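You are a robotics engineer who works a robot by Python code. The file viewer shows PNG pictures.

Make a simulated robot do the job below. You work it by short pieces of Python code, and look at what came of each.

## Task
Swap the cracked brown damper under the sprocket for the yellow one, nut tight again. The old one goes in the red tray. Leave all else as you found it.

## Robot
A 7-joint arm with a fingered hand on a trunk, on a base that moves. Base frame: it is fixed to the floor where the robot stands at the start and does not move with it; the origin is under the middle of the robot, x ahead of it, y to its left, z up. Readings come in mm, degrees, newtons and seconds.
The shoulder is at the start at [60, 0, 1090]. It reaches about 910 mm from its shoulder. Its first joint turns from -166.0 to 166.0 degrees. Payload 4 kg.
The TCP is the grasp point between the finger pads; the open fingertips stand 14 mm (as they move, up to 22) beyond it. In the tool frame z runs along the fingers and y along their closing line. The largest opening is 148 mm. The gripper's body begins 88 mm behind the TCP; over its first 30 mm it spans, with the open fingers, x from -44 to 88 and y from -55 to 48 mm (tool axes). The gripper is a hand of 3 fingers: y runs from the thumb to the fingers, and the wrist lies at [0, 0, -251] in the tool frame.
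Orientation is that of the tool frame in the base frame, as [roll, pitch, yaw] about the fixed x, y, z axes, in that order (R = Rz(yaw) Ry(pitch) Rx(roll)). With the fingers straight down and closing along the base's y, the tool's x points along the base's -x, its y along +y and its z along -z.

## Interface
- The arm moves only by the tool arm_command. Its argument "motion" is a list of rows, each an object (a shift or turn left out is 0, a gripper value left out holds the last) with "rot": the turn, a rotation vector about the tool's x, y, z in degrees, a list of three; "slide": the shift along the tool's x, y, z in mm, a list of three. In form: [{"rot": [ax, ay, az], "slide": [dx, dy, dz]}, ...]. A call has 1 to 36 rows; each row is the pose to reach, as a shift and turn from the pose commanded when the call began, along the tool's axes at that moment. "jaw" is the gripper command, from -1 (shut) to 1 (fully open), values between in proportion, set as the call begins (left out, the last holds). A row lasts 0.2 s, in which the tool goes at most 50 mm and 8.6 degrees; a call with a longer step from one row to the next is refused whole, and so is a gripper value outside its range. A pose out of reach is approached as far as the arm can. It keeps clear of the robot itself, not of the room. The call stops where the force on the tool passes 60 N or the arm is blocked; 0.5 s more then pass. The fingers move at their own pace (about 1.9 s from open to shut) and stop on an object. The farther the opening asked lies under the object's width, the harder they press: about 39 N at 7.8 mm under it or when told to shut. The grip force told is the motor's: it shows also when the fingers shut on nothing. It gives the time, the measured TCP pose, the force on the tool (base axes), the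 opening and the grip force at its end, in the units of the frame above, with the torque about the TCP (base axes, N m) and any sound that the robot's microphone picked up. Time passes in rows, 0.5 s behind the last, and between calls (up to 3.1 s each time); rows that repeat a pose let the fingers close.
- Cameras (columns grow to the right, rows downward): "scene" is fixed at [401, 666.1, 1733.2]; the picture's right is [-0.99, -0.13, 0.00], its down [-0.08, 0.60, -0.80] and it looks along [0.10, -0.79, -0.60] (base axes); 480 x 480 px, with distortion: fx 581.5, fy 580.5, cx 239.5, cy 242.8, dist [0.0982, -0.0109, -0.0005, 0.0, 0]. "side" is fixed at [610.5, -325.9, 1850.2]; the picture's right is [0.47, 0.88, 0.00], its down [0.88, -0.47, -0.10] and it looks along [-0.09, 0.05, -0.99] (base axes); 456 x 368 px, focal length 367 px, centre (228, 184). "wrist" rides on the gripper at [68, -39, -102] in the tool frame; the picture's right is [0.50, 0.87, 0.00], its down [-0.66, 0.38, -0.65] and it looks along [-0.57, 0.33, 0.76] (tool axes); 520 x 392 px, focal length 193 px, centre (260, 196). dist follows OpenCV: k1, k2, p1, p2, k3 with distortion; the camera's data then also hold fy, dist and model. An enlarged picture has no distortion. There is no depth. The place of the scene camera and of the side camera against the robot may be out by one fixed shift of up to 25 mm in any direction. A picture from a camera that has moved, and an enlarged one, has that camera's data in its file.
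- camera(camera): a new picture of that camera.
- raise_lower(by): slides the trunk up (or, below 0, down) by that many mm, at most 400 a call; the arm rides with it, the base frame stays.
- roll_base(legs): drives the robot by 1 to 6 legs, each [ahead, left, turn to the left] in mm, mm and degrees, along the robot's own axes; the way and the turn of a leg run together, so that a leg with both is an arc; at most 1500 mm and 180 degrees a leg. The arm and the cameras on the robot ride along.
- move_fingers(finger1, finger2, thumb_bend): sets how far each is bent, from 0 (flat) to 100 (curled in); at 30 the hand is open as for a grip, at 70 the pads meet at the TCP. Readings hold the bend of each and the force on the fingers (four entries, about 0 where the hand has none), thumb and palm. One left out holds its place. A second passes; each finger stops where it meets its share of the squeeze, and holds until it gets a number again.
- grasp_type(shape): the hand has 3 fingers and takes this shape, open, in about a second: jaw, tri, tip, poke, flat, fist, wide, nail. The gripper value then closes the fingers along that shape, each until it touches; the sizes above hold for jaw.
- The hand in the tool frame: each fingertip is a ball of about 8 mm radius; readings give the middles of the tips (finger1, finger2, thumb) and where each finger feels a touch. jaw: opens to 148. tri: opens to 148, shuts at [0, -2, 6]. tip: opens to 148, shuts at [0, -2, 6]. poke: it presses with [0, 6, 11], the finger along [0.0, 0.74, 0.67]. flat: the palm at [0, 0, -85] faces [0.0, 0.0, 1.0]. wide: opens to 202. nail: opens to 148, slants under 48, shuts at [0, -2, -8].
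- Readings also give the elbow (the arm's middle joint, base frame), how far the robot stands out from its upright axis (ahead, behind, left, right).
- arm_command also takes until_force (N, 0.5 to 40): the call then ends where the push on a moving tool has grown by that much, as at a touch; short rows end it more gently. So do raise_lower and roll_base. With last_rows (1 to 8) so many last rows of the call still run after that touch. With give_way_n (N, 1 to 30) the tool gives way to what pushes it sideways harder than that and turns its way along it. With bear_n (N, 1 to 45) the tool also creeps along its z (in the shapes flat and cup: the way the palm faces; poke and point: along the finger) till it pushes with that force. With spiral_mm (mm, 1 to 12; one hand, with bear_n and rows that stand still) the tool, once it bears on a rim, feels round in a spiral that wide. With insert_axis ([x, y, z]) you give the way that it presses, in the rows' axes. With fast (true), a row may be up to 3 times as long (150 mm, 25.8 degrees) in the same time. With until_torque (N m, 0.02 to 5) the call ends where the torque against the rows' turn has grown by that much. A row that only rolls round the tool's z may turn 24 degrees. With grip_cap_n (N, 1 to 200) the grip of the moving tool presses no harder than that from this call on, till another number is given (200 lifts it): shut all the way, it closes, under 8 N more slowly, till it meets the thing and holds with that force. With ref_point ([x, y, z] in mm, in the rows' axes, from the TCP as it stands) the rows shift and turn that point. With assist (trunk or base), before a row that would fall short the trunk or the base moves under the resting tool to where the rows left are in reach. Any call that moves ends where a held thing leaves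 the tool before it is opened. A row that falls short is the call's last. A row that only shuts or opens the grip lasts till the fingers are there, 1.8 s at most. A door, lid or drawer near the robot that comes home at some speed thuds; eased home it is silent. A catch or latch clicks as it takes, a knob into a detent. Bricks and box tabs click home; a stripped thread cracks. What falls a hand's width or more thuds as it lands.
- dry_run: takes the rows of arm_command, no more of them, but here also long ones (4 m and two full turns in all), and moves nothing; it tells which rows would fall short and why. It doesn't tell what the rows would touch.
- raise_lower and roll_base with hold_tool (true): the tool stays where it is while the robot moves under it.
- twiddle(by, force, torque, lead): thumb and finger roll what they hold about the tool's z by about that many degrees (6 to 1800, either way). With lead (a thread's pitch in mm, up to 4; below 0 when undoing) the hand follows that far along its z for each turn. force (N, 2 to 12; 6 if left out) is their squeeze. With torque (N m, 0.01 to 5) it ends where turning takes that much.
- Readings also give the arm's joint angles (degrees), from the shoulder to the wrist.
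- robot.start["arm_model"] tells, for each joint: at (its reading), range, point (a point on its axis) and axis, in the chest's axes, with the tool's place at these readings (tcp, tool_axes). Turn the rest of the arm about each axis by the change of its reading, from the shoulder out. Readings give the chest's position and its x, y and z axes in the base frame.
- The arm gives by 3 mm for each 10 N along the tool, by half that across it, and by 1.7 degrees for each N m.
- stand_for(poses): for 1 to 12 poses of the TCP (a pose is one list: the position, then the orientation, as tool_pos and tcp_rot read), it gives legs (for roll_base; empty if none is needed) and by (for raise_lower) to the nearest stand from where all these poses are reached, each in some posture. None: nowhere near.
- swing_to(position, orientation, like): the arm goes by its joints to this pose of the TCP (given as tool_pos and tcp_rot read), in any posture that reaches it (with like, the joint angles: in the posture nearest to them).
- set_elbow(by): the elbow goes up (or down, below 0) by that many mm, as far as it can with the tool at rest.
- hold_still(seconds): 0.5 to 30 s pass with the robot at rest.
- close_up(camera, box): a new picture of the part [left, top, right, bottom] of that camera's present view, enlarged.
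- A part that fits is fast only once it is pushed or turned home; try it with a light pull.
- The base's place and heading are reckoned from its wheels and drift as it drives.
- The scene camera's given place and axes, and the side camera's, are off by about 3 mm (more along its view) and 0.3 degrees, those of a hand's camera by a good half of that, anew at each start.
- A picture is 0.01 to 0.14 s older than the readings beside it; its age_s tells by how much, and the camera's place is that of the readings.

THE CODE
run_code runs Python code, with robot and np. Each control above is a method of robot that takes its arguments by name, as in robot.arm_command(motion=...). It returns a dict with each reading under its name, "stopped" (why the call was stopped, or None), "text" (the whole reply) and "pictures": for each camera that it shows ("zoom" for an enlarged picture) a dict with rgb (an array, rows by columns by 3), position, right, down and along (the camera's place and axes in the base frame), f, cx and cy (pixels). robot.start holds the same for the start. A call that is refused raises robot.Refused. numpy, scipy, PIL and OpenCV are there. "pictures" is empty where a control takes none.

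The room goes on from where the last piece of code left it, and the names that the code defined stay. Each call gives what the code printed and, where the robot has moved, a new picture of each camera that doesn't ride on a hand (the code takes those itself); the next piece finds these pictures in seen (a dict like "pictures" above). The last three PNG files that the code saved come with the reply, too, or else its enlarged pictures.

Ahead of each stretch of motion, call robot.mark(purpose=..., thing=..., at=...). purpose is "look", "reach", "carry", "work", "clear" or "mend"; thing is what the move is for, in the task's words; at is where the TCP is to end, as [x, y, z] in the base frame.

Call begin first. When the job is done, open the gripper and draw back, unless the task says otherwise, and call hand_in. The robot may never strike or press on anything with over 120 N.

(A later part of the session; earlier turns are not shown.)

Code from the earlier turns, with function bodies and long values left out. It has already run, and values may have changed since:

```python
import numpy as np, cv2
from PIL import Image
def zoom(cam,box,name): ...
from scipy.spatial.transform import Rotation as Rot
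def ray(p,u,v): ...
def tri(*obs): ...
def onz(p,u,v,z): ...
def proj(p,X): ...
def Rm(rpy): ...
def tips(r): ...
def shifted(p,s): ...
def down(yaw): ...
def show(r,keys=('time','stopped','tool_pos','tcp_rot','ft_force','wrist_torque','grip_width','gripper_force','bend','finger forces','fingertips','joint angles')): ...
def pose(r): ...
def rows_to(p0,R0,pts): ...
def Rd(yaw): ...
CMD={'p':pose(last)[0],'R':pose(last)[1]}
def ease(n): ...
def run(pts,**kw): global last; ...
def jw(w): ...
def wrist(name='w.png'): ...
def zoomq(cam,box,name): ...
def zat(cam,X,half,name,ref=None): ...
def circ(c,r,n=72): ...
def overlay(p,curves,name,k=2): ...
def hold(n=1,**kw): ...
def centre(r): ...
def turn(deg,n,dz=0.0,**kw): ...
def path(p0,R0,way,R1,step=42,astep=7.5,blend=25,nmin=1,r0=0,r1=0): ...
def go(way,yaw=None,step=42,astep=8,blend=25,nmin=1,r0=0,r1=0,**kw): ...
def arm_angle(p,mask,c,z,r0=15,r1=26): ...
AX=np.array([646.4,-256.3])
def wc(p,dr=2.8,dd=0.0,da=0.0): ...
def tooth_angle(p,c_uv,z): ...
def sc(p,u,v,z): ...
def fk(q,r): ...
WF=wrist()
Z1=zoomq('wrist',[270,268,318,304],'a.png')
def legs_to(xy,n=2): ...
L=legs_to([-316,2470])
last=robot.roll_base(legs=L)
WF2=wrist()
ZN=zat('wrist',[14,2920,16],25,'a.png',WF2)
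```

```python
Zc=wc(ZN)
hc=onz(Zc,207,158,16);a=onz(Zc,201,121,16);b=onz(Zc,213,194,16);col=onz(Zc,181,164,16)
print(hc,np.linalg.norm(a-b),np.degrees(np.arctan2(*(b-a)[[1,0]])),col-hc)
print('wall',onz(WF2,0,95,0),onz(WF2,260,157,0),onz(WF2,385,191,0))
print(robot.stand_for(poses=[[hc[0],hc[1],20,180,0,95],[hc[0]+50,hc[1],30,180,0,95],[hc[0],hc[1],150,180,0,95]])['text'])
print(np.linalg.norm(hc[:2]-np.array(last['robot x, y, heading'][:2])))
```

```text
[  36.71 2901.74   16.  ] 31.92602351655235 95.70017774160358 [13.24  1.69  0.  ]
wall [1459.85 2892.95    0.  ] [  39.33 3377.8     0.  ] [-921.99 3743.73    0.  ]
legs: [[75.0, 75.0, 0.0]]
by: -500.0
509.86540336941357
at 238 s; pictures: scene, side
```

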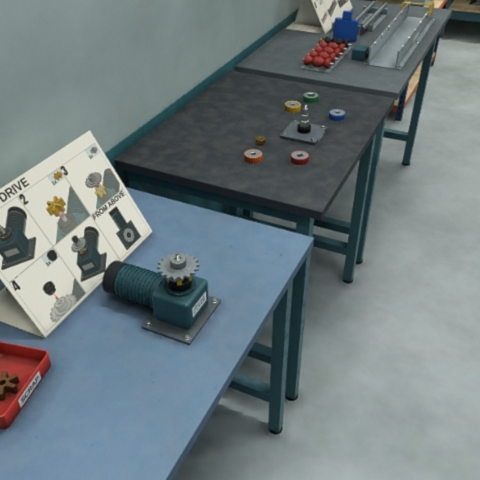

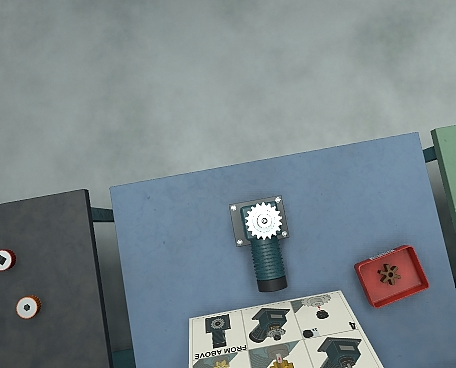

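```python
robot.mark(purpose='mend',thing='nut on the floor: lower the trunk',at=[-2,2799,555])
last=robot.raise_lower(by=-400);show(last)
last=robot.raise_lower(by=-115);print(last['text'])
CMD['p'],CMD['R']=pose(last)
WF3=wrist()
ZN=zat('wrist',hc,20,'a.png',WF3)
p=CMD['p']
for yaw in (96,216):
    pts=path(p,CMD['R'],[[hc[0]+20,hc[1],300],[hc[0]+20,hc[1],90]],Rd(yaw),45,8,[100])
    print(yaw,len(pts),robot.dry_run(motion=rows_to(p,CMD['R'],pts+[([hc[0]+10,hc[1],30],Rd(yaw)),([hc[0]+50,hc[1],30],Rd(yaw)),([hc[0]+30,hc[1],18],Rd(yaw))]))['text'])
```

```text
time: 243.6 | stopped: None | tool_pos: [-0.9, 2799.3, 676.8] | tcp_rot: [-179.8, -0.1, -123.9] | ft_force: [0.5, 0.4, 0.4] | wrist_torque: [0.01, -0.01, -0.02] | grip_width: 147.1 | gripper_force: 0.1 | bend: [30.0, 30.0, 30.0] | finger forces: [0.0, 0.0, 0.0, 0.0, 0.0, 0.0] | fingertips: [[71.3, 40.9, 5.7], [-70.5, 41.3, 6.1], [-0.5, -82.3, 5.6]] | joint angles: [-127.5, 11.7, -69.7, 108.3, 11.6, 68.1, -96.8]
time: 245.6
tool_pos: [-3.1, 2798.2, 561.3]
tcp_rot: [-179.9, -0.1, -123.9]
ft_force: [-0.5, 0.0, -0.5]
wrist_torque: [0.01, -0.04, -0.01]
grip_width: 147.1
gripper_force: 0.1
shape: tip
bend: [30.0, 30.0, 30.0]
finger forces: [0.0, 0.0, 0.0, 0.0, 0.1, 0.0]
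fingertips: [[71.3, 40.9, 5.7], [-70.5, 41.3, 6.1], [-0.5, -82.3, 5.6]]
joint angles: [-127.4, 11.7, -69.6, 108.7, 11.7, 67.7, -96.9]
elbow: [-200.8, 2557.7, 902.4]
trunk travel left (down, up): [-9.0, 581.0]
robot x, y, heading: [-247.0, 2477.9, -4.6]
stands out: [301.0, 348.0, 432.0, 325.0]
chest position: [-245.8, 2477.0, 574.4]
chest axes: [[0.9968, -0.0804, 0.0], [0.0804, 0.9968, -0.0001], [0.0, 0.0001, 1.0]]
96 25 every row is in reach
fingertips at the last pose, as now bent (base frame): [[102.0, 2976.0, 12.0], [116.0, 2835.0, 12.0], [-14.0, 2893.0, 12.0]]
216 16 every row is in reach
fingertips at the last pose, as now bent (base frame): [[-14.0, 2893.0, 12.0], [101.0, 2976.0, 12.0], [116.0, 2835.0, 12.0]]
at 246 s; pictures: scene, side, w.png, a.png
```

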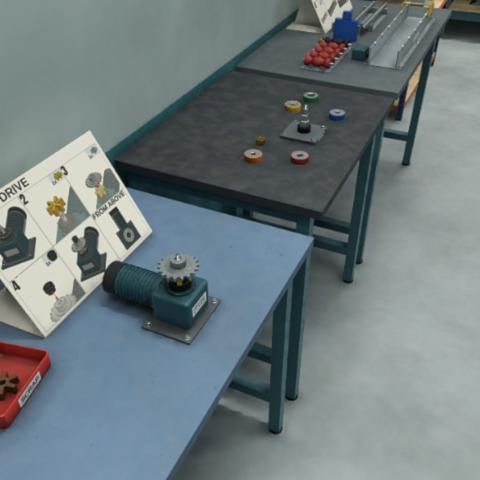

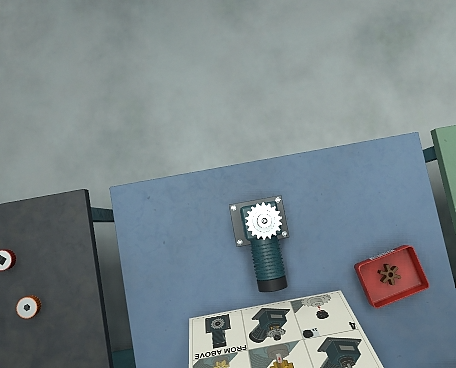

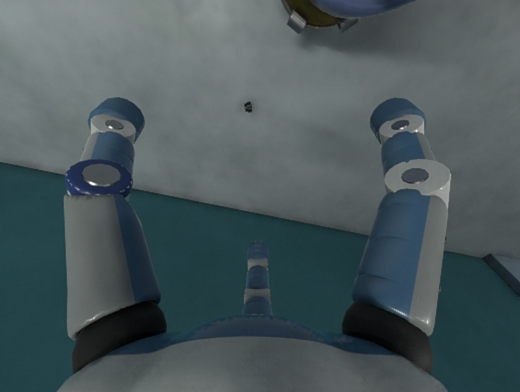

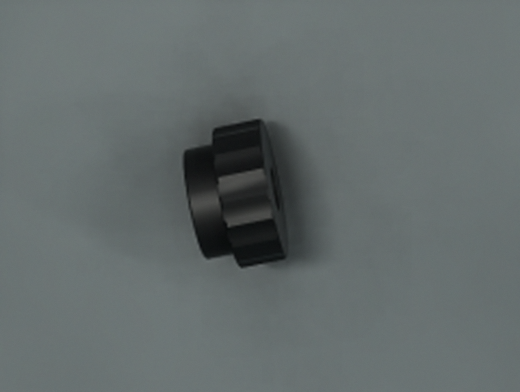

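```python
Zc=wc(ZN)
a=onz(Zc,261,119,16);b=onz(Zc,284,260,16);fc=(a+b)/2
print(fc,np.linalg.norm(a-b),np.degrees(np.arctan2(*(b-a)[[1,0]])))
az=np.degrees(np.arctan2(*(b-a)[[1,0]]))-90;u=np.array([np.cos(np.radians(az)),np.sin(np.radians(az)),0])
tg=fc+u*20
robot.mark(purpose='mend',thing='nut on the floor: tip it onto its collar',at=[tg[0],tg[1],80])
go([[tg[0],tg[1],300],[tg[0],tg[1],80]],yaw=az+210,step=45,blend=[120],jaw=jw(66))
WF4=wrist()
ZN=zat('wrist',fc+u*10,35,'a.png',WF4)
```

```text
[  30.64 2900.91   16.  ] 32.88330444969908 94.20252964473715
time: 249.4 | stopped: None | tool_pos: [51.5, 2902.8, 79.3] | tcp_rot: [179.9, -0.1, -145.7] | ft_force: [-0.7, -0.2, 0.1] | wrist_torque: [-0.04, 0.03, 0.0] | grip_width: 65.6 | gripper_force: 0.1 | bend: [52.0, 52.0, 52.0] | finger forces: [0.1, 0.1, 0.0, 0.0, 0.0, 0.0] | fingertips: [[35.1, 19.8, 5.9], [-35.5, 20.0, 6.5], [0.0, -41.1, 5.4]] | joint angles: [-84.2, 81.2, -26.8, 80.8, 56.6, 32.4, -101.3]
at 249 s; pictures: scene, side, w.png, a.png
```

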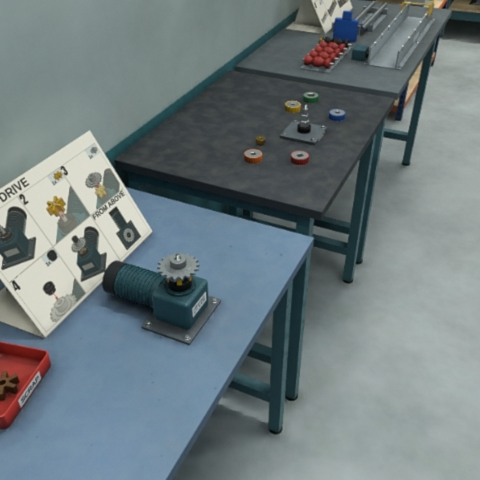

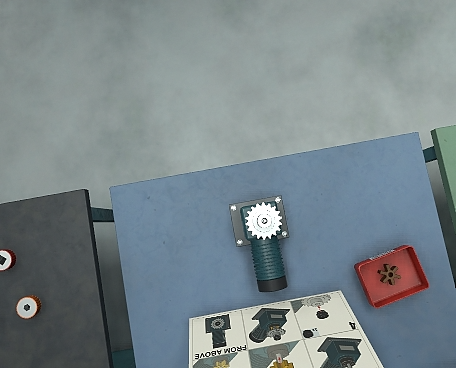

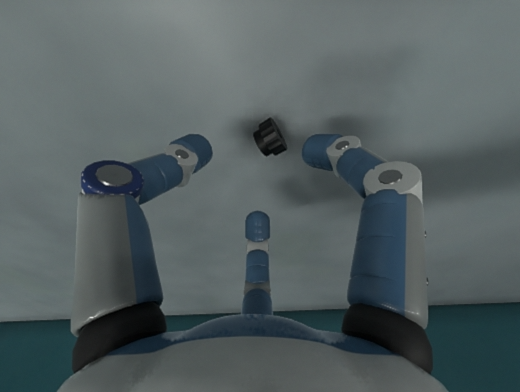

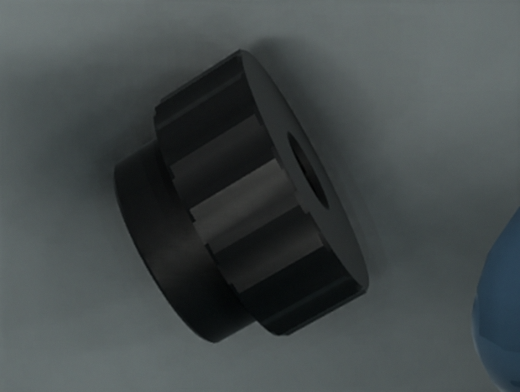

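```python
from scipy.optimize import least_squares
def ring(c,ax,r,n=90):
    ax=np.array(ax,float)/np.linalg.norm(ax);e1=np.cross(ax,[0.01,0.02,1.]);e1/=np.linalg.norm(e1);e2=np.cross(ax,e1)
    th=np.linspace(0,2*np.pi,n+1);return np.array(c)+r*(np.cos(th)[:,None]*e1+np.sin(th)[:,None]*e2)
Zc=wc(ZN)
face=[(242,50),(367,292),(369,280),(345,205),(290,108),(262,120),(297,205),(330,250),(250,55)]
und=[(156,108),(280,335),(190,215),(215,260),(166,160)]
colr=[(114,170),(213,342),(130,235),(170,302)]
def res(x):
    c=x[:3];u=np.array([np.cos(x[3]),np.sin(x[3]),0]);out=[]
    for P,d,r in ((face,0,15.9),(und,12,15.9),(colr,20,12)):
        q=proj(Zc,ring(c+u*d,u,r,720))
        out+=[np.min(np.linalg.norm(q-np.array(p),axis=1)) for p in P]
    out+=list(proj(Zc,c)-[308,170])
    return out
s=least_squares(res,[fc[0],fc[1],16,np.radians(az)],diff_step=None,x_scale=[1,1,1,0.05]);print(s.x,np.degrees(s.x[3]),np.abs(s.fun).round(1))
s2=least_squares(lambda x:res([x[0],x[1],15.8,x[2]]),[fc[0],fc[1],np.radians(az)],x_scale=[1,1,0.05]);print(s2.x,np.degrees(s2.x[2]),np.abs(s2.fun).round(1))
FC=np.r_[s2.x[:2],15.8];U=np.array([np.cos(s2.x[2]),np.sin(s2.x[2]),0])
overlay(Zc,[(ring(FC,U,15.9),'red'),(ring(FC+12*U,U,15.9),'red'),(ring(FC+20*U,U,12),'lime')],'a.png',1)
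print(tips(last))
```

```text
[  31.95 2903.21   14.22    0.12] 7.135749819454199 [0.1 2.3 0.2 3.1 0.5 0.9 6.1 1.2 0.8 1.8 2.4 1.8 1.7 2.3 2.8 1.9 1.5 0.1 0.8 1.5]
[  31.73 2902.59    0.12] 6.911455386009049 [0.8 1.  0.9 2.6 0.6 0.2 6.8 1.6 2.2 2.8 3.9 2.  2.2 2.4 1.5 0.9 0.6 1.1 0.  1.5]
[[  11.33 2899.38   73.5 ]
 [  69.54 2939.33   72.77]
 [  74.65 2868.85   73.83]]
at 249 s; pictures: a.png
```

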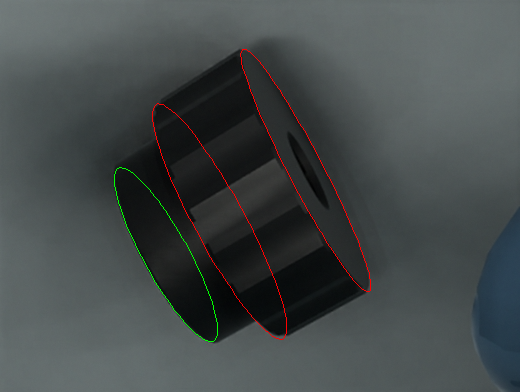

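```python
FC=np.array([31.8,2902.8,0]);R=Rd(217.0)
off=pose(last)[0]-CMD['p'];print(off)
t1=R@np.array(last['fingertips'][0])
def tcp_for(cx,h): return FC+U*cx+[0,0,h]-t1-off*[0.6,0.6,0]
pts=path(CMD['p'],CMD['R'],[tcp_for(-17,34),tcp_for(-11,26.5)],R,14,8,6)
pts+=[(tcp_for(c,26.5),R) for c in (-8,-5,-2,1,4,7,9.5,11.5,13,14)]
robot.mark(purpose='mend',thing='nut on the floor: tip it onto its collar',at=list(pts[-1][0]))
run(pts,until_force=8)
WF5=wrist()
ZN=zat('wrist',FC+U*28+[0,0,15],45,'a.png',WF5)
```

```text
[ 0.91  0.43 -0.7 ]
time: 253.7 | stopped: None | tool_pos: [86.2, 2907.6, 33.4] | tcp_rot: [-179.9, 0.2, -143.2] | ft_force: [-0.3, 0.9, -1.0] | wrist_torque: [0.0, 0.02, 0.0] | grip_width: 65.7 | gripper_force: 0.1 | bend: [52.0, 52.0, 52.0] | finger forces: [0.0, 0.0, 0.0, 0.0, 0.0, 0.1] | fingertips: [[36.4, 20.9, 6.4], [-35.5, 20.0, 6.5], [0.0, -41.1, 5.4]] | joint angles: [-79.0, 90.7, -27.0, 66.8, 53.2, 34.4, -99.9]
at 254 s; pictures: scene, side, w.png, a.png
```

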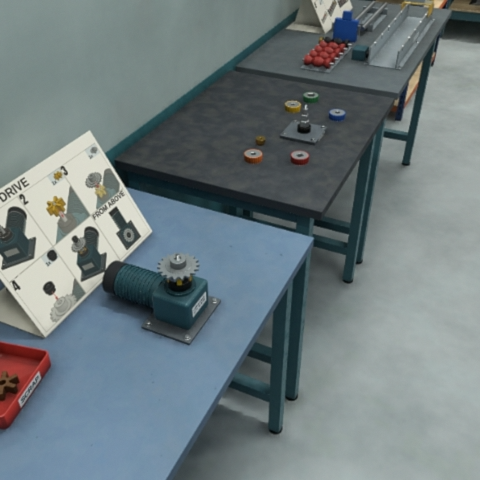

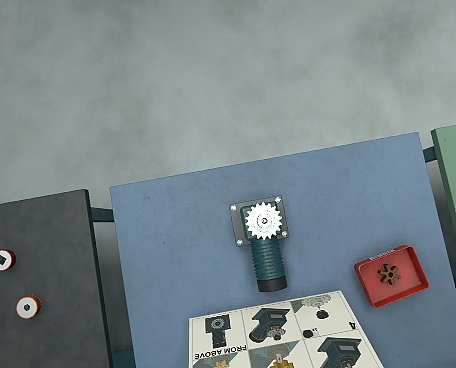

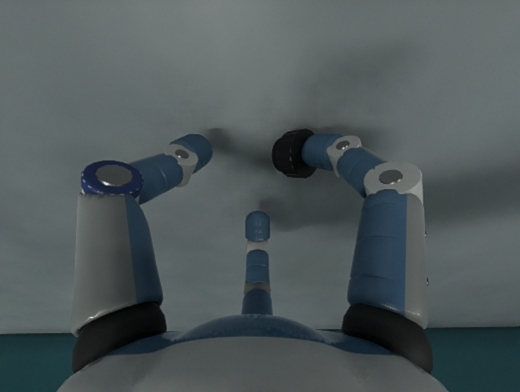

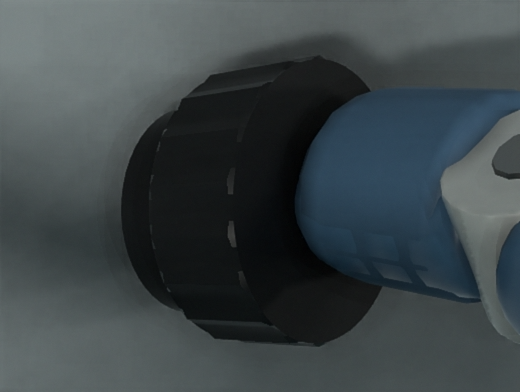

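```python
Zc=wc(ZN)
face=[(313,57),(275,83),(245,135),(234,200),(243,270),(275,325),(320,346),(360,322),(380,290),(370,88),(345,66)]
und=[(208,78),(180,105),(157,150),(150,205),(157,262),(184,312),(220,339)]
colr=[(170,112),(140,140),(122,205),(130,260),(165,306)]
def axis(a,e): return np.array([np.cos(e)*np.cos(a),np.cos(e)*np.sin(a),-np.sin(e)])
def res(x):
    c=x[:3];u=axis(x[3],x[4]);out=[]
    for P,d,r in ((face,0,15.9),(und,12,15.9),(colr,20,12)):
        q=proj(Zc,ring(c+u*d,u,r,720))
        out+=[np.min(np.linalg.norm(q-np.array(p),axis=1)) for p in P]
    return out
best=min((least_squares(res,[52,2905,19,np.radians(a0),np.radians(e0)],x_scale=[1,1,1,.05,.05]) for a0 in (-20,7) for e0 in (20,35)),key=lambda s:s.cost)
x=best.x;print(x[:3],np.degrees(x[3:]),np.abs(best.fun).round(1))
FC2=x[:3];U2=axis(x[3],x[4])
print('lowest',ring(FC2+12*U2,U2,15.9)[:,2].min(),ring(FC2+20*U2,U2,12)[:,2].min())
overlay(Zc,[(ring(FC2,U2,15.9),'red'),(ring(FC2+12*U2,U2,15.9),'red'),(ring(FC2+20*U2,U2,12),'lime'),(tips(last)[0],'yellow')],'a.png',1)
T=tips(last);print(T,(T[0]-FC2)@U2,T[0]-FC2-((T[0]-FC2)@U2)*U2)
```

```text
[  50.54 2906.88   22.49] [ 6.52 38.6 ] [0.5 2.  0.8 1.6 1.1 1.9 0.1 0.4 0.3 0.8 1.2 0.6 1.7 0.3 0.5 0.4 2.7 0.8 2.9 0.7 0.2 0.9 3.2]
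lowest 2.5813101317211693 0.6373729906412677
[[  44.56 2902.54   26.84]
 [ 102.67 2944.88   26.99]
 [ 110.84 2874.69   28.07]] -7.736228927708979 [ 0.03 -3.66 -0.48]
at 254 s; pictures: a.png
```

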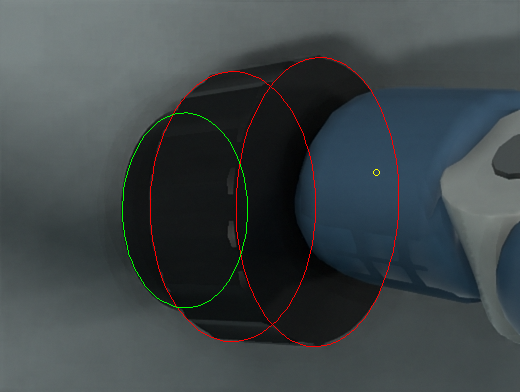

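```python
p=CMD['p'];R=CMD['R']
run([(p+U*d+[0,0,h],R) for d,h in ((1.5,0.9),(3,1.6),(4.5,2.2),(6,2.6),(7.5,2.9))],until_force=8)
WF6=wrist()
ZN=zat('wrist',[70,2909,15],45,'a.png',WF6)
```

```text
time: 255.0 | stopped: None | tool_pos: [94.5, 2911.5, 33.7] | tcp_rot: [-180.0, 0.2, -143.0] | ft_force: [-0.9, 0.9, -0.5] | wrist_torque: [-0.02, -0.01, -0.05] | grip_width: 65.7 | gripper_force: 0.1 | bend: [52.0, 52.0, 52.0] | finger forces: [0.0, 0.0, 0.0, 0.0, 0.0, 0.1] | fingertips: [[36.4, 20.9, 6.4], [-35.5, 20.0, 6.5], [0.0, -41.1, 5.4]] | joint angles: [-78.2, 91.1, -27.6, 65.2, 52.5, 35.5, -99.4]
at 255 s; pictures: scene, side, w.png, a.png
```

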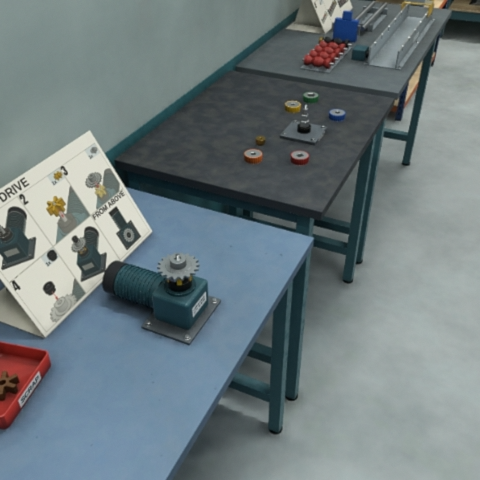

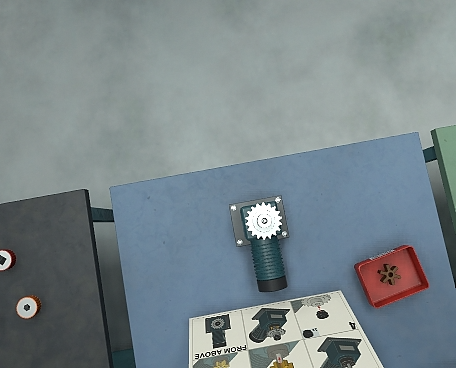

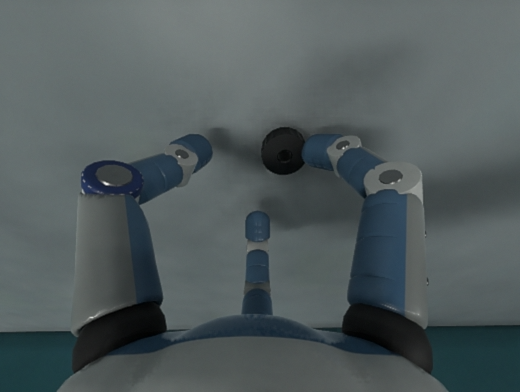

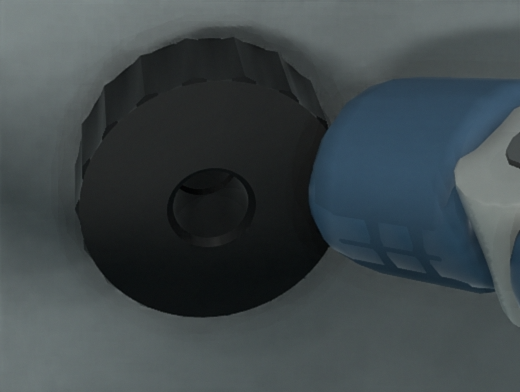

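```python
Zc=wc(ZN)
face=[(78,215),(90,165),(120,115),(170,86),(230,78),(285,92),(322,125),(325,250),(280,295),(205,317),(140,303),(95,262)]
def fit_top(Zc,face,c0,r=15.8):
    def res(x):
        q=proj(Zc,ring(x,[0,0,1],r,720));return [np.min(np.linalg.norm(q-np.array(p),axis=1)) for p in face]
    s=least_squares(res,c0);return s.x,np.abs(s.fun).round(1)
c,e=fit_top(Zc,face,[72,2909,20.]);print(c,e,onz(Zc,211,207,20),onz(Zc,211,207,c[2]))
NF=onz(Zc,211,207,20);off=pose(last)[0]-CMD['p'];print(off)
```

```text
[  73.   2906.49   19.57] [0.6 3.2 2.  1.5 0.6 0.7 1.9 1.  0.8 1.  0.7 0.7] [  72.97 2906.33   20.  ] [  73.01 2906.57   19.57]
[ 1.96  1.06 -1.6 ]
at 255 s; pictures: none, as the robot has not moved
```

```python
robot.mark(purpose='mend',thing='nut on the floor: pick it up',at=[73,2906.5,19.5])
go([[72.4,2906.2,35],[72.4,2906.2,20.2]],step=7,blend=8,until_force=6)
ZN=zoomq('wrist',[200,125,320,215],'b.png')
if not last['stopped']:
    hold(4,jaw=-1,grip_cap_n=7)
    print(last['text']);print(centre(last))
    ZN=zoomq('wrist',[200,125,320,215],'a.png')
```

```text
time: 257.0 | stopped: None | tool_pos: [73.7, 2905.6, 19.2] | tcp_rot: [-180.0, 0.2, -143.2] | ft_force: [-0.8, 0.9, -0.5] | wrist_torque: [-0.03, 0.02, -0.02] | grip_width: 65.7 | gripper_force: 0.1 | bend: [52.0, 52.0, 52.0] | finger forces: [0.0, 0.1, 0.1, 0.1, 0.0, 0.1] | fingertips: [[36.4, 20.9, 6.4], [-35.5, 20.0, 6.5], [0.0, -41.1, 5.4]] | joint angles: [-80.2, 91.7, -26.5, 67.7, 54.8, 32.8, -100.5]
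time: 259.2 | stopped: None | tool_pos: [73.7, 2905.5, 19.1] | tcp_rot: [-180.0, 0.2, -143.2] | ft_force: [0.1, -0.3, 0.3] | wrist_torque: [-0.01, 0.04, 0.0] | grip_width: 25.3 | gripper_force: 4.6 | bend: [61.0, 62.0, 65.0] | finger forces: [5.2, 4.2, 0.1, 0.1, 5.1, 0.0] | fingertips: [[20.6, 12.3, 5.8], [-19.4, 10.7, 6.2], [0.5, -17.6, 5.9]] | joint angles: [-80.2, 91.7, -26.5, 67.7, 54.8, 32.8, -100.5]
time: 259.2
tool_pos: [73.7, 2905.5, 19.1]
tcp_rot: [-180.0, 0.2, -143.2]
ft_force: [0.1, -0.3, 0.3]
mean force: [0.0, 0.1, 0.27]
wrist_torque: [-0.01, 0.04, 0.0]
grip_width: 25.3
gripper_force: 4.6
shape: tip
bend: [61.0, 62.0, 65.0]
finger forces: [5.2, 4.2, 0.1, 0.1, 5.1, 0.0]
fingertips: [[20.6, 12.3, 5.8], [-19.4, 10.7, 6.2], [0.5, -17.6, 5.9]]
touch: [[14.9, 10.5, 5.6], [-14.9, 8.2, 5.8], [-0.1, -13.1, 6.4]]
joint angles: [-80.2, 91.7, -26.5, 67.7, 54.8, 32.8, -100.5]
elbow: [-91.3, 2792.2, 529.8]
joints allow a turn about the tool's z of: [280.0, -140.0]
trunk travel left (down, up): [-9.0, 581.0]
robot x, y, heading: [-247.0, 2477.9, -4.6]
stands out: [341.0, 348.0, 517.0, 325.0]
chest position: [-247.0, 2476.2, 572.3]
chest axes: [[0.9968, -0.0804, 0.0], [0.0804, 0.9968, -0.0003], [0.0, 0.0002, 1.0]]
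(array([0.91, 3.83, 5.97]), np.float64(21.43648131814054), array([  70.69, 2908.04,   13.13]))
at 259 s; pictures: scene, side, b.png, a.png
```

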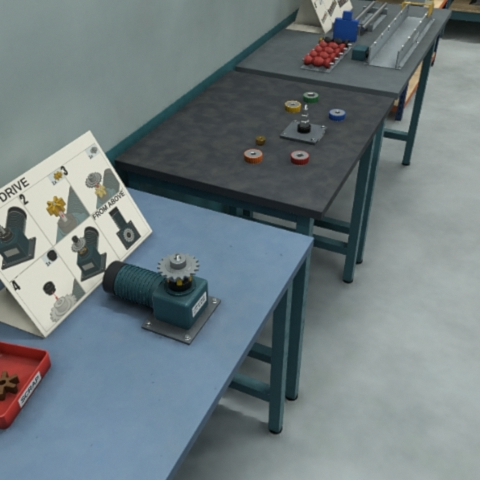

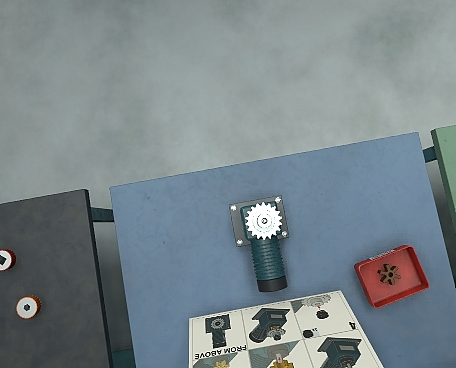

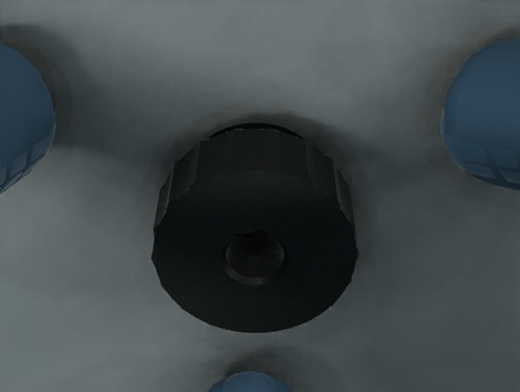

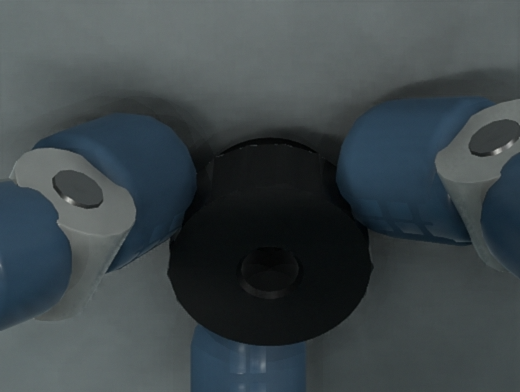

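```python
hold(1,jaw=jw(34))
hold(3,jaw=jw(25),grip_cap_n=8)
print(last['text']);print(centre(last))
ZN=zoomq('wrist',[200,125,320,215],'a.png')
```

```text
time: 260.4 | stopped: None | tool_pos: [73.8, 2905.5, 19.2] | tcp_rot: [-180.0, 0.2, -143.2] | ft_force: [0.6, 0.3, 0.3] | wrist_torque: [-0.01, 0.04, 0.01] | grip_width: 34.1 | gripper_force: 0.0 | bend: [60.0, 61.0, 61.0] | finger forces: [0.1, 0.1, 0.0, 0.0, 0.1, 0.0] | fingertips: [[23.1, 14.8, 5.7], [-21.9, 12.8, 5.7], [0.0, -24.3, 5.0]] | joint angles: [-80.2, 91.6, -26.5, 67.7, 54.8, 32.8, -100.5]
time: 261.4 | stopped: None | tool_pos: [73.7, 2905.5, 19.1] | tcp_rot: [-180.0, 0.2, -143.2] | ft_force: [0.9, 0.0, -0.1] | wrist_torque: [0.0, 0.02, -0.03] | grip_width: 31.0 | gripper_force: 8.4 | bend: [63.0, 63.0, 62.0] | finger forces: [6.1, 5.8, 0.0, 0.1, 5.0, 0.0] | fingertips: [[18.9, 9.7, 5.4], [-18.6, 9.9, 4.8], [0.1, -20.6, 5.5]] | joint angles: [-80.2, 91.7, -26.5, 67.7, 54.8, 32.8, -100.5]
time: 261.4
tool_pos: [73.7, 2905.5, 19.1]
tcp_rot: [-180.0, 0.2, -143.2]
ft_force: [0.9, 0.0, -0.1]
mean force: [-0.02, 0.01, 0.04]
wrist_torque: [0.0, 0.02, -0.03]
grip_width: 31.0
gripper_force: 8.4
shape: tip
bend: [63.0, 63.0, 62.0]
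finger forces: [6.1, 5.8, 0.0, 0.1, 5.0, 0.0]
fingertips: [[18.9, 9.7, 5.4], [-18.6, 9.9, 4.8], [0.1, -20.6, 5.5]]
touch: [[14.3, 8.2, 5.1], [-15.2, 7.9, 5.0], [0.0, -15.0, 4.7]]
joint angles: [-80.2, 91.7, -26.5, 67.7, 54.8, 32.8, -100.5]
elbow: [-91.3, 2792.2, 529.8]
joints allow a turn about the tool's z of: [280.0, -140.0]
trunk travel left (down, up): [-9.0, 581.0]
robot x, y, heading: [-247.0, 2477.9, -4.6]
stands out: [341.0, 348.0, 517.0, 325.0]
chest position: [-247.0, 2476.2, 572.3]
chest axes: [[0.9968, -0.0804, 0.0], [0.0804, 0.9968, -0.0003], [0.0, 0.0002, 1.0]]
(array([0.1 , 0.38, 5.23]), np.float64(20.98248392680483), array([  73.41, 2905.76,   13.87]))
at 261 s; pictures: scene, side, a.png
```

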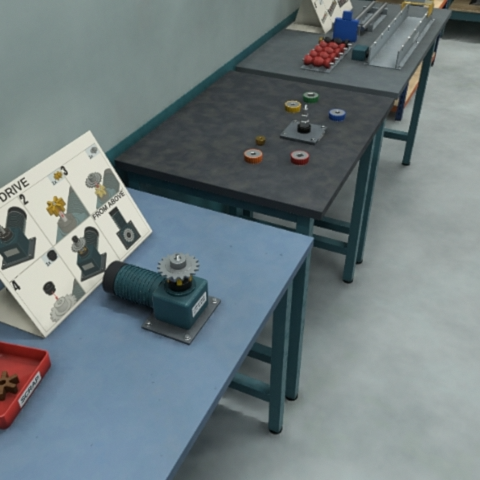

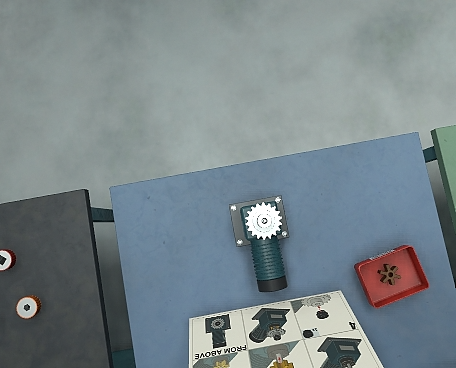

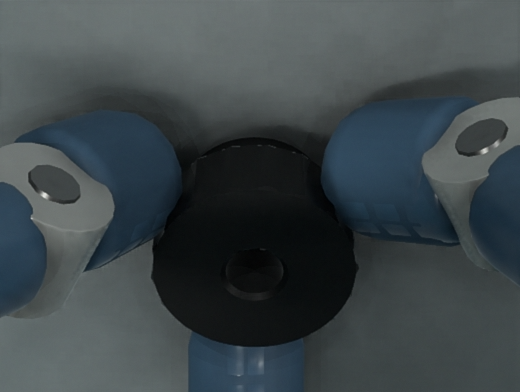

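```python
robot.mark(purpose='mend',thing='nut: lift it from the floor',at=[73,2906,50])
p=CMD['p']
go([[p[0],p[1],50]],step=8)
print(centre(last))
ZN=zoomq('wrist',[200,125,320,215],'a.png')
x,y,h=last['robot x, y, heading'];Rb=Rot.from_euler('z',h,degrees=True).as_matrix()
def B(a,l,z): return np.array([x,y,0])+Rb@[a,l,0]+[0,0,z]
p=CMD['p'];way=[[p[0],p[1],400],B(480,150,565),B(380,-170,565)]
pts=path(p,CMD['R'],way,Rd(130),45,8,[200,150],1,100,0)
print(len(pts),robot.dry_run(motion=rows_to(p,CMD['R'],pts))['text'])
```

```text
time: 263.0 | stopped: None | tool_pos: [73.6, 2904.9, 50.2] | tcp_rot: [-180.0, 0.2, -143.2] | ft_force: [-1.1, 0.5, -0.5] | wrist_torque: [0.01, 0.01, 0.01] | grip_width: 31.0 | gripper_force: 8.2 | bend: [63.0, 63.0, 62.0] | finger forces: [6.1, 5.9, 0.1, 0.1, 5.1, 0.0] | fingertips: [[18.9, 9.7, 5.4], [-18.6, 9.9, 4.8], [0.1, -20.6, 5.5]] | joint angles: [-80.7, 86.5, -26.0, 73.2, 53.9, 32.6, -101.7]
(array([0.1 , 0.38, 5.23]), np.float64(20.98248392680483), array([  73.31, 2905.16,   44.97]))
32 every row is in reach
fingertips at the last pose, as now bent (base frame): [[114.0, 2299.0, 560.0], [138.0, 2270.0, 560.0], [102.0, 2265.0, 560.0]]
at 263 s; pictures: scene, side, a.png
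```

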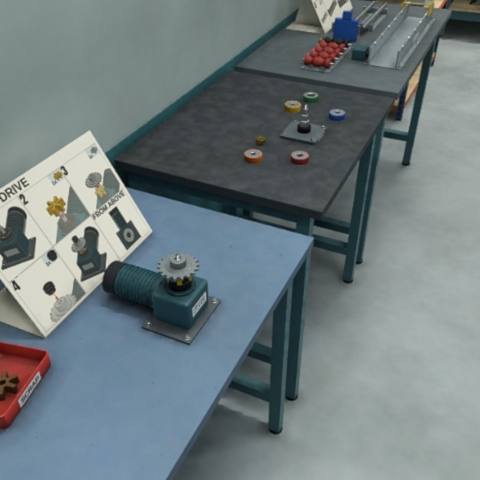

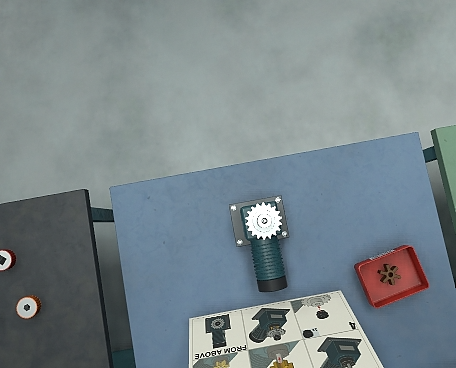

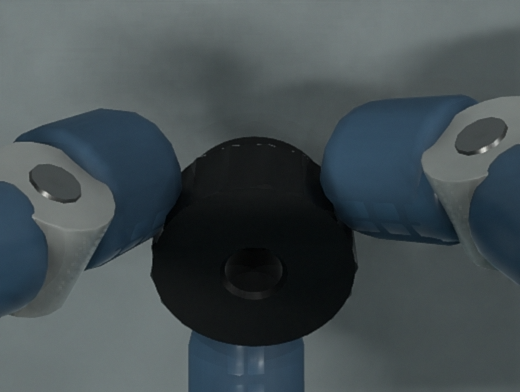

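```python
def grip_ok(r):
    c,rad,_=centre(r);ok=np.hypot(c[0],c[1])<2.5 and 19.5<rad<23 and not r['stopped'];print('grip',c,rad,ok);return ok
robot.mark(purpose='mend',thing='nut: carry it back to the drive',at=list(B(380,-170,1080)))
go(way,yaw=120,step=45,blend=[200,150],r0=100)
if grip_ok(last):
    last=robot.raise_lower(by=400);show(last)
    if grip_ok(last):
        last=robot.raise_lower(by=115);print(last['text']);grip_ok(last)
CMD['p'],CMD['R']=pose(last)
ZN=zoomq('wrist',[200,125,320,215],'a.png');WF7=wrist()
```

```text
time: 269.9 | stopped: None | tool_pos: [118.6, 2277.4, 562.7] | tcp_rot: [180.0, 0.4, 120.0] | ft_force: [0.6, -0.8, -0.3] | wrist_torque: [0.0, 0.02, 0.0] | grip_width: 30.3 | gripper_force: 7.7 | bend: [63.0, 63.0, 62.0] | finger forces: [5.7, 6.0, 0.0, 0.0, 4.5, 0.0] | fingertips: [[18.9, 11.3, 6.0], [-19.3, 11.0, 5.1], [0.1, -20.6, 5.5]] | joint angles: [-49.6, 18.8, -90.5, 111.4, 20.1, 69.6, -82.6]
grip [-0.12  1.02  5.53] 21.620851928832714 True
time: 275.2 | stopped: None | tool_pos: [117.9, 2276.6, 962.8] | tcp_rot: [179.8, -0.1, 120.0] | ft_force: [0.0, -0.6, -0.6] | wrist_torque: [-0.03, -0.01, -0.02] | grip_width: 30.3 | gripper_force: 7.9 | bend: [63.0, 63.0, 62.0] | finger forces: [5.5, 5.7, 0.1, 0.0, 4.7, 0.1] | fingertips: [[18.7, 9.9, 5.2], [-19.3, 11.0, 5.1], [0.1, -20.6, 5.5]] | joint angles: [-48.5, 19.1, -89.8, 111.1, 20.5, 70.1, -83.1]
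grip [-0.58  0.74  5.27] 21.347747275375028 True
time: 277.2
tool_pos: [118.0, 2276.7, 1078.9]
tcp_rot: [179.8, -0.1, 119.8]
ft_force: [0.4, 0.8, -0.5]
wrist_torque: [0.01, 0.03, -0.03]
grip_width: 30.3
gripper_force: 7.7
shape: tip
bend: [63.0, 63.0, 62.0]
finger forces: [5.6, 5.8, 0.1, 0.1, 4.7, 0.1]
fingertips: [[18.7, 9.9, 5.2], [-19.3, 11.0, 5.1], [0.1, -20.6, 5.5]]
touch: [[14.1, 8.5, 5.6], [-15.3, 7.8, 4.2], [0.1, -14.7, 4.6]]
joint angles: [-48.3, 18.9, -89.6, 111.1, 20.4, 70.1, -83.0]
elbow: [-81.5, 2519.1, 1408.7]
trunk travel left (down, up): [-524.0, 66.0]
robot x, y, heading: [-247.0, 2477.9, -4.6]
stands out: [441.0, 348.0, 326.0, 325.0]
chest position: [-247.6, 2476.1, 1088.2]
chest axes: [[0.9968, -0.0804, 0.0], [0.0804, 0.9968, 0.0], [0.0, 0.0, 1.0]]
grip [-0.58  0.74  5.27] 21.347747275375028 True
at 277 s; pictures: scene, side, a.png, w.png
```

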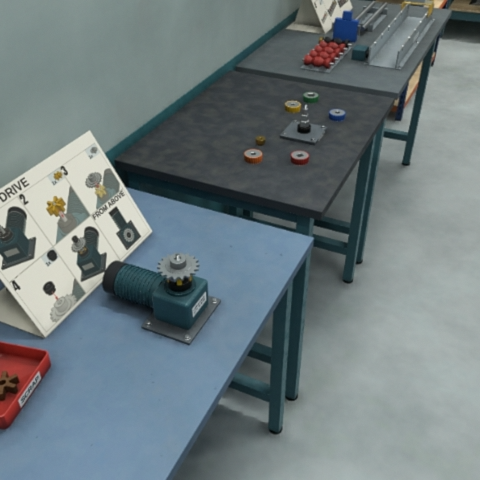

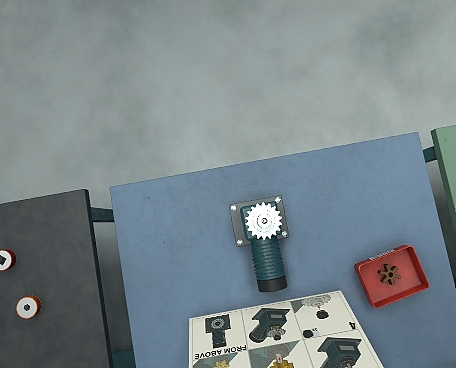

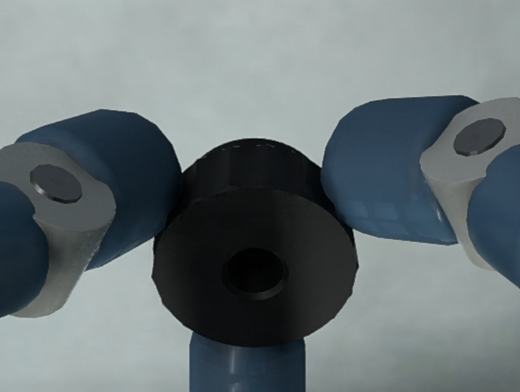

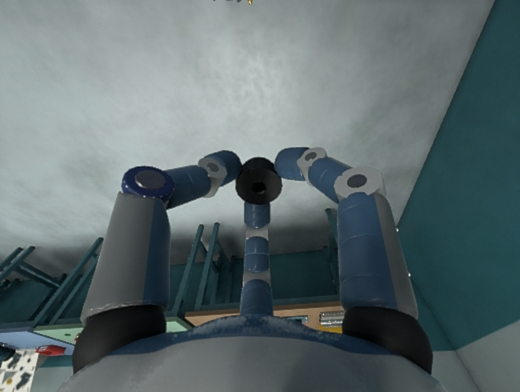

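```python
robot.mark(purpose='mend',thing='nut: carry it back to the drive',at=[320,810,1080])
L=legs_to([-50,1010],1);print(L)
last=robot.roll_base(legs=L);print(last['text']);grip_ok(last)
CMD['p'],CMD['R']=pose(last)
WF8=wrist()
edge=np.array([[364.47,-574.67,805],[634.45,262.96,805],[1148,73.5,805]]);g=np.array([[650,322,806],[872.6,963,806]])
overlay(wc(WF8),[(edge,'red'),(g,'red'),([707.7,350.5,0],'yellow'),([997.9,1187.5,0],'yellow'),([646,-256,975],'lime'),([940,-15,825],'lime')],'w.png')
```

```text
[[314.0894400782127, -1447.37252759314, 0]]
time: 284.9
tool_pos: [320.8, 793.9, 1078.5]
tcp_rot: [179.7, -0.1, 120.0]
ft_force: [-0.7, 0.2, -0.9]
wrist_torque: [0.0, 0.0, 0.0]
grip_width: 31.2
gripper_force: 8.3
shape: tip
bend: [63.0, 63.0, 62.0]
finger forces: [5.9, 5.4, 0.0, 0.1, 5.0, 0.0]
fingertips: [[19.0, 10.2, 5.4], [-19.1, 9.6, 4.9], [0.1, -20.6, 5.5]]
touch: [[14.1, 6.5, 5.5], [-15.4, 8.1, 5.9], [0.1, -15.1, 5.4]]
joint angles: [-48.6, 18.9, -89.8, 111.1, 20.3, 70.1, -82.9]
elbow: [120.4, 1037.8, 1405.7]
trunk travel left (down, up): [-523.0, 67.0]
robot x, y, heading: [-43.7, 989.9, -4.5]
stands out: [441.0, 318.0, 321.0, 319.0]
chest position: [-44.7, 990.2, 1088.3]
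chest axes: [[0.9969, -0.0788, 0.0002], [0.0788, 0.9969, -0.0004], [-0.0002, 0.0004, 1.0]]
grip [0.1  0.6  5.27] 21.201048365357337 True
at 285 s; pictures: scene, side, w.png
```

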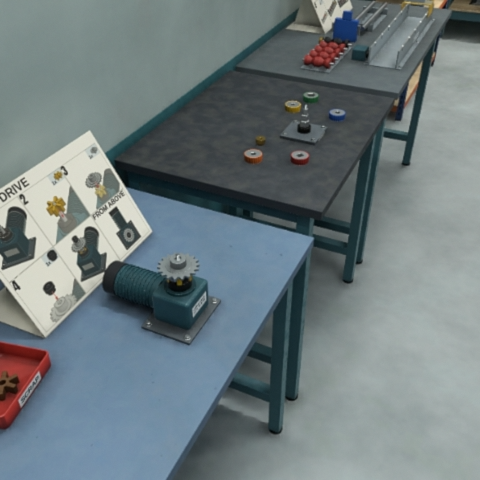

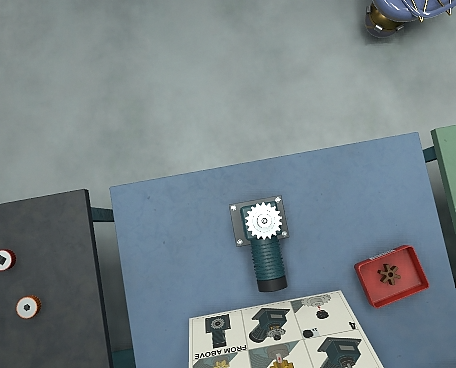

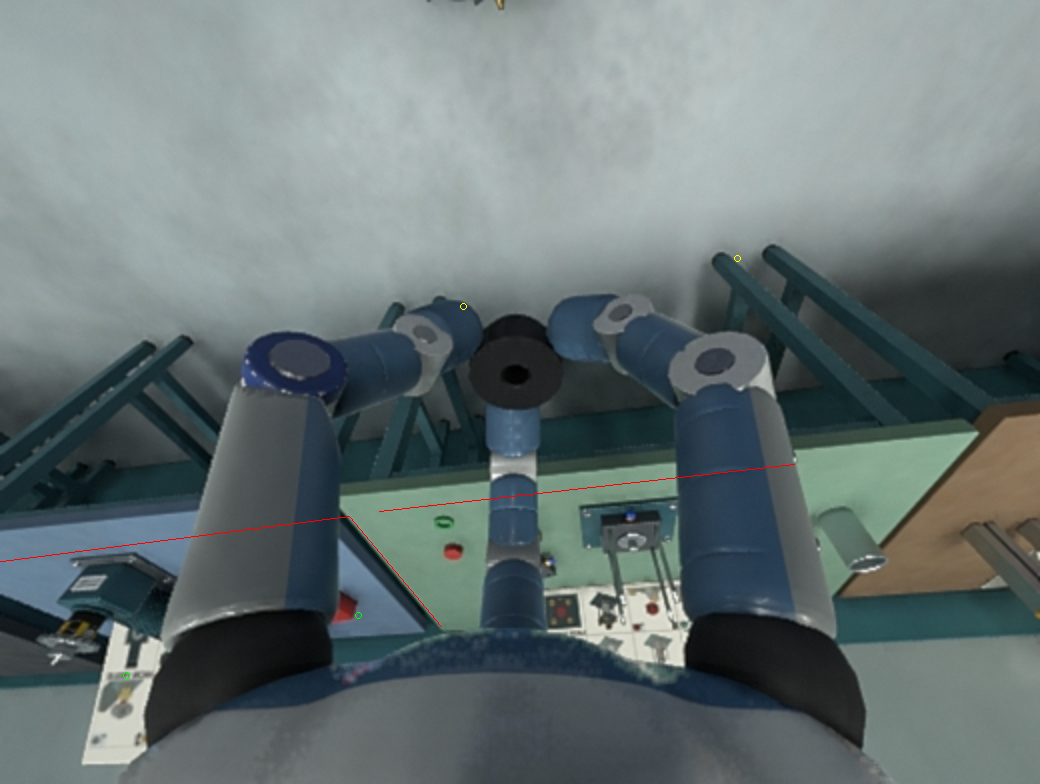

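```python
Za=zoomq('wrist',[5,255,105,345],'a.png')
Zb=zoomq('wrist',[330,105,500,235],'b.png')
W=wc(WF8)
for n,u,v,z in [('stud',27,331,975),('leg2',360,129,0),('g',250,238,806),('g',400,223,806),('gcorner',489,216,806),('b',5,265,805),('b',95,253,805),('g',175,246,806),('redknob',226.5,276,815),('greenring',222,260.5,810)]: print(n,onz(W,u,v,z))
W0_=wc(WF)
print('red',onz(W0_,11,83,815),'ring',onz(W0_,81,107.5,810))
```

```text
stud [ 541.98 -282.11  975.  ]
leg2 [ 975.2  1142.23    0.  ]
g [672.8  557.08 806.  ]
g [833.69 975.42 806.  ]
gcorner [ 928.24 1197.23  806.  ]
b [ 355.02 -313.99  805.  ]
b [476.26  50.12 805.  ]
g [584.45 320.01 806.  ]
redknob [821.58 356.52 815.  ]
greenring [729.   404.31 810.  ]
red [886.21 409.02 815.  ] ring [797.69 448.11 810.  ]
at 285 s; pictures: a.png, b.png
```

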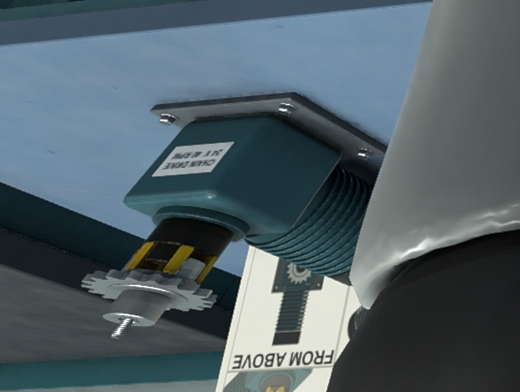

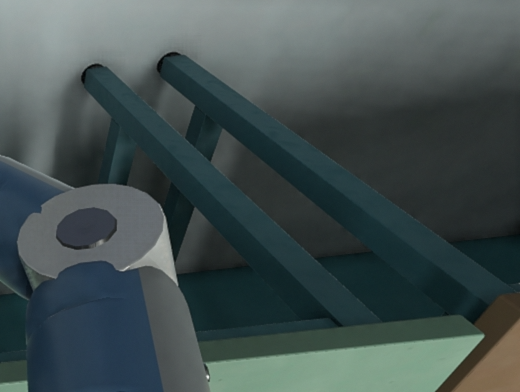

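```python
def rigid(A,Bp):
    A=np.array(A,float);Bp=np.array(Bp,float);a=A.mean(0);b=Bp.mean(0);H=(A-a).T@(Bp-b)
    th=np.arctan2(H[0,1]-H[1,0],H[0,0]+H[1,1]);R=np.array([[np.cos(th),-np.sin(th)],[np.sin(th),np.cos(th)]])
    return R,b-R@a,np.degrees(th),np.linalg.norm(A@R.T+b-R@a-Bp,axis=1)
Rt,tt,th,e=rigid([[797.7,448.1],[886.2,409],[997.9,1187.5],[646,-256]],[[729,404.3],[821.6,356.5],[975.2,1142.2],[542,-282]]);print(th,tt,e)
goal=Rt@[165,10]+tt;print(goal)
L=legs_to(goal,1);print(L)
robot.mark(purpose='mend',thing='nut: carry it back to the drive',at=[goal[0]+365,goal[1]-197,1080])
last=robot.roll_base(legs=L);print(last['text']);grip_ok(last)
CMD['p'],CMD['R']=pose(last)
WF9=wrist()
AXo=Rt@AX+tt;print(AXo)
Za=zat('wrist',np.r_[AXo,900],70,'a.png',WF9)
```

```text
-3.231731105116242 [-88.88   5.71] [5.4  8.05 7.18 4.31]
[76.42  6.39]
[[196.9112656124439, -971.04980524982, 0]]
time: 290.1
tool_pos: [453.1, -175.2, 1077.4]
tcp_rot: [179.8, 0.0, 120.7]
ft_force: [-0.7, -0.2, -0.1]
wrist_torque: [0.01, 0.06, -0.03]
grip_width: 31.4
gripper_force: 7.5
shape: tip
bend: [63.0, 63.0, 62.0]
finger forces: [5.8, 5.8, 0.0, 0.0, 6.1, 0.0]
fingertips: [[19.0, 10.2, 5.4], [-19.1, 9.6, 4.9], [0.1, -20.6, 5.5]]
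touch: [[14.2, 6.7, 5.4], [-14.7, 7.1, 4.5], [0.1, -14.7, 4.8]]
joint angles: [-48.5, 18.9, -89.7, 111.1, 20.3, 70.1, -82.9]
elbow: [250.6, 67.2, 1405.9]
trunk travel left (down, up): [-523.0, 67.0]
robot x, y, heading: [84.9, 17.5, -3.7]
stands out: [441.0, 341.0, 320.0, 316.0]
chest position: [85.8, 18.1, 1088.4]
chest axes: [[0.9978, -0.0663, 0.0], [0.0663, 0.9978, 0.0003], [0.0, -0.0003, 1.0]]
grip [0.1  0.6  5.27] 21.201048365357337 True
[ 542.04 -286.62]
at 290 s; pictures: scene, side, w.png, a.png
```

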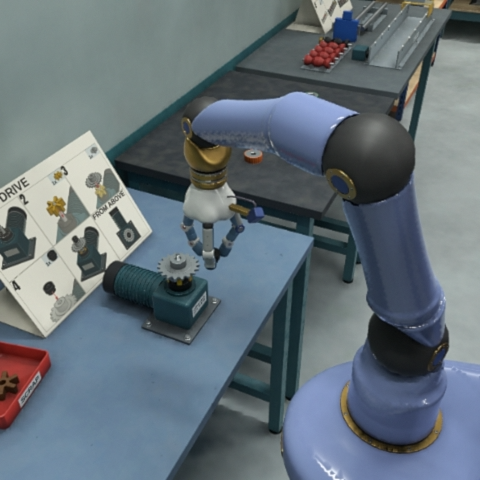

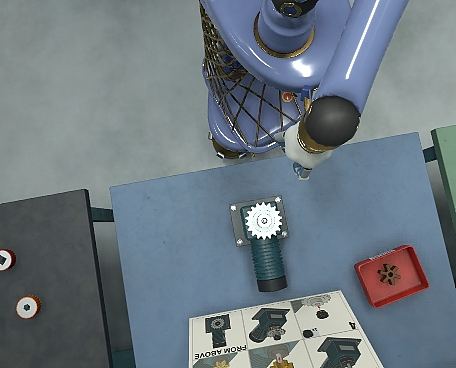

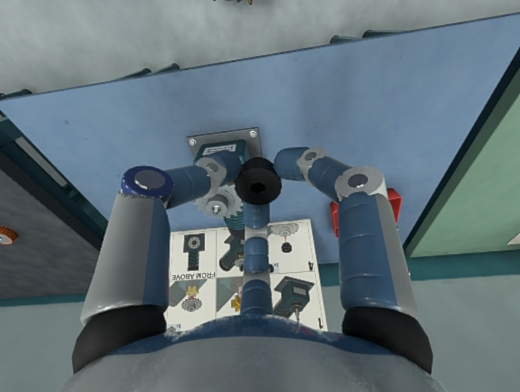

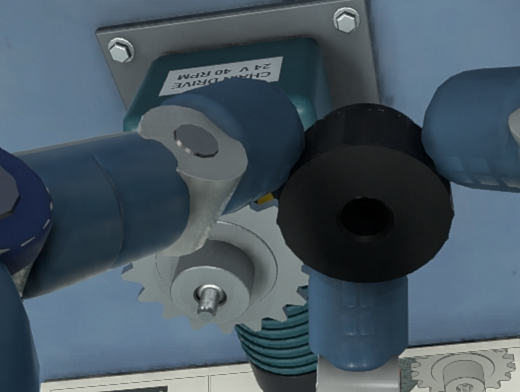

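```python
a=onz(wc(Za),205,315,975.5);b=onz(wc(Za),209,294,963);print(a,b)
AX2=(a[:2]+b[:2])/2
robot.mark(purpose='carry',thing='nut to the stud',at=[AX2[0],AX2[1],999])
go([[AX2[0],AX2[1],1045],[AX2[0],AX2[1],999]],yaw=86,step=30,blend=[35],r1=10)
grip_ok(last)
Wn=zoomq('wrist',[200,105,320,215],'a.png')
Sn=zoomq('scene',[155,232,205,282],'b.png')
```

```text
[ 540.46 -299.01  975.5 ] [ 540.37 -299.55  963.  ]
time: 292.4 | stopped: None | tool_pos: [540.6, -299.2, 1000.4] | tcp_rot: [179.8, -0.3, 85.9] | ft_force: [-0.2, 0.8, -0.6] | wrist_torque: [0.01, -0.07, -0.01] | grip_width: 30.7 | gripper_force: 7.6 | bend: [63.0, 63.0, 62.0] | finger forces: [5.5, 5.6, 0.0, 0.0, 5.1, 0.1] | fingertips: [[19.0, 10.2, 5.4], [-18.5, 11.2, 4.4], [0.4, -19.6, 5.0]] | joint angles: [-6.2, 47.5, -67.5, 87.0, 44.9, 75.9, -65.7]
grip [0.   1.35 4.93] 20.95768457561722 True
at 292 s; pictures: scene, side, a.png, b.png
```

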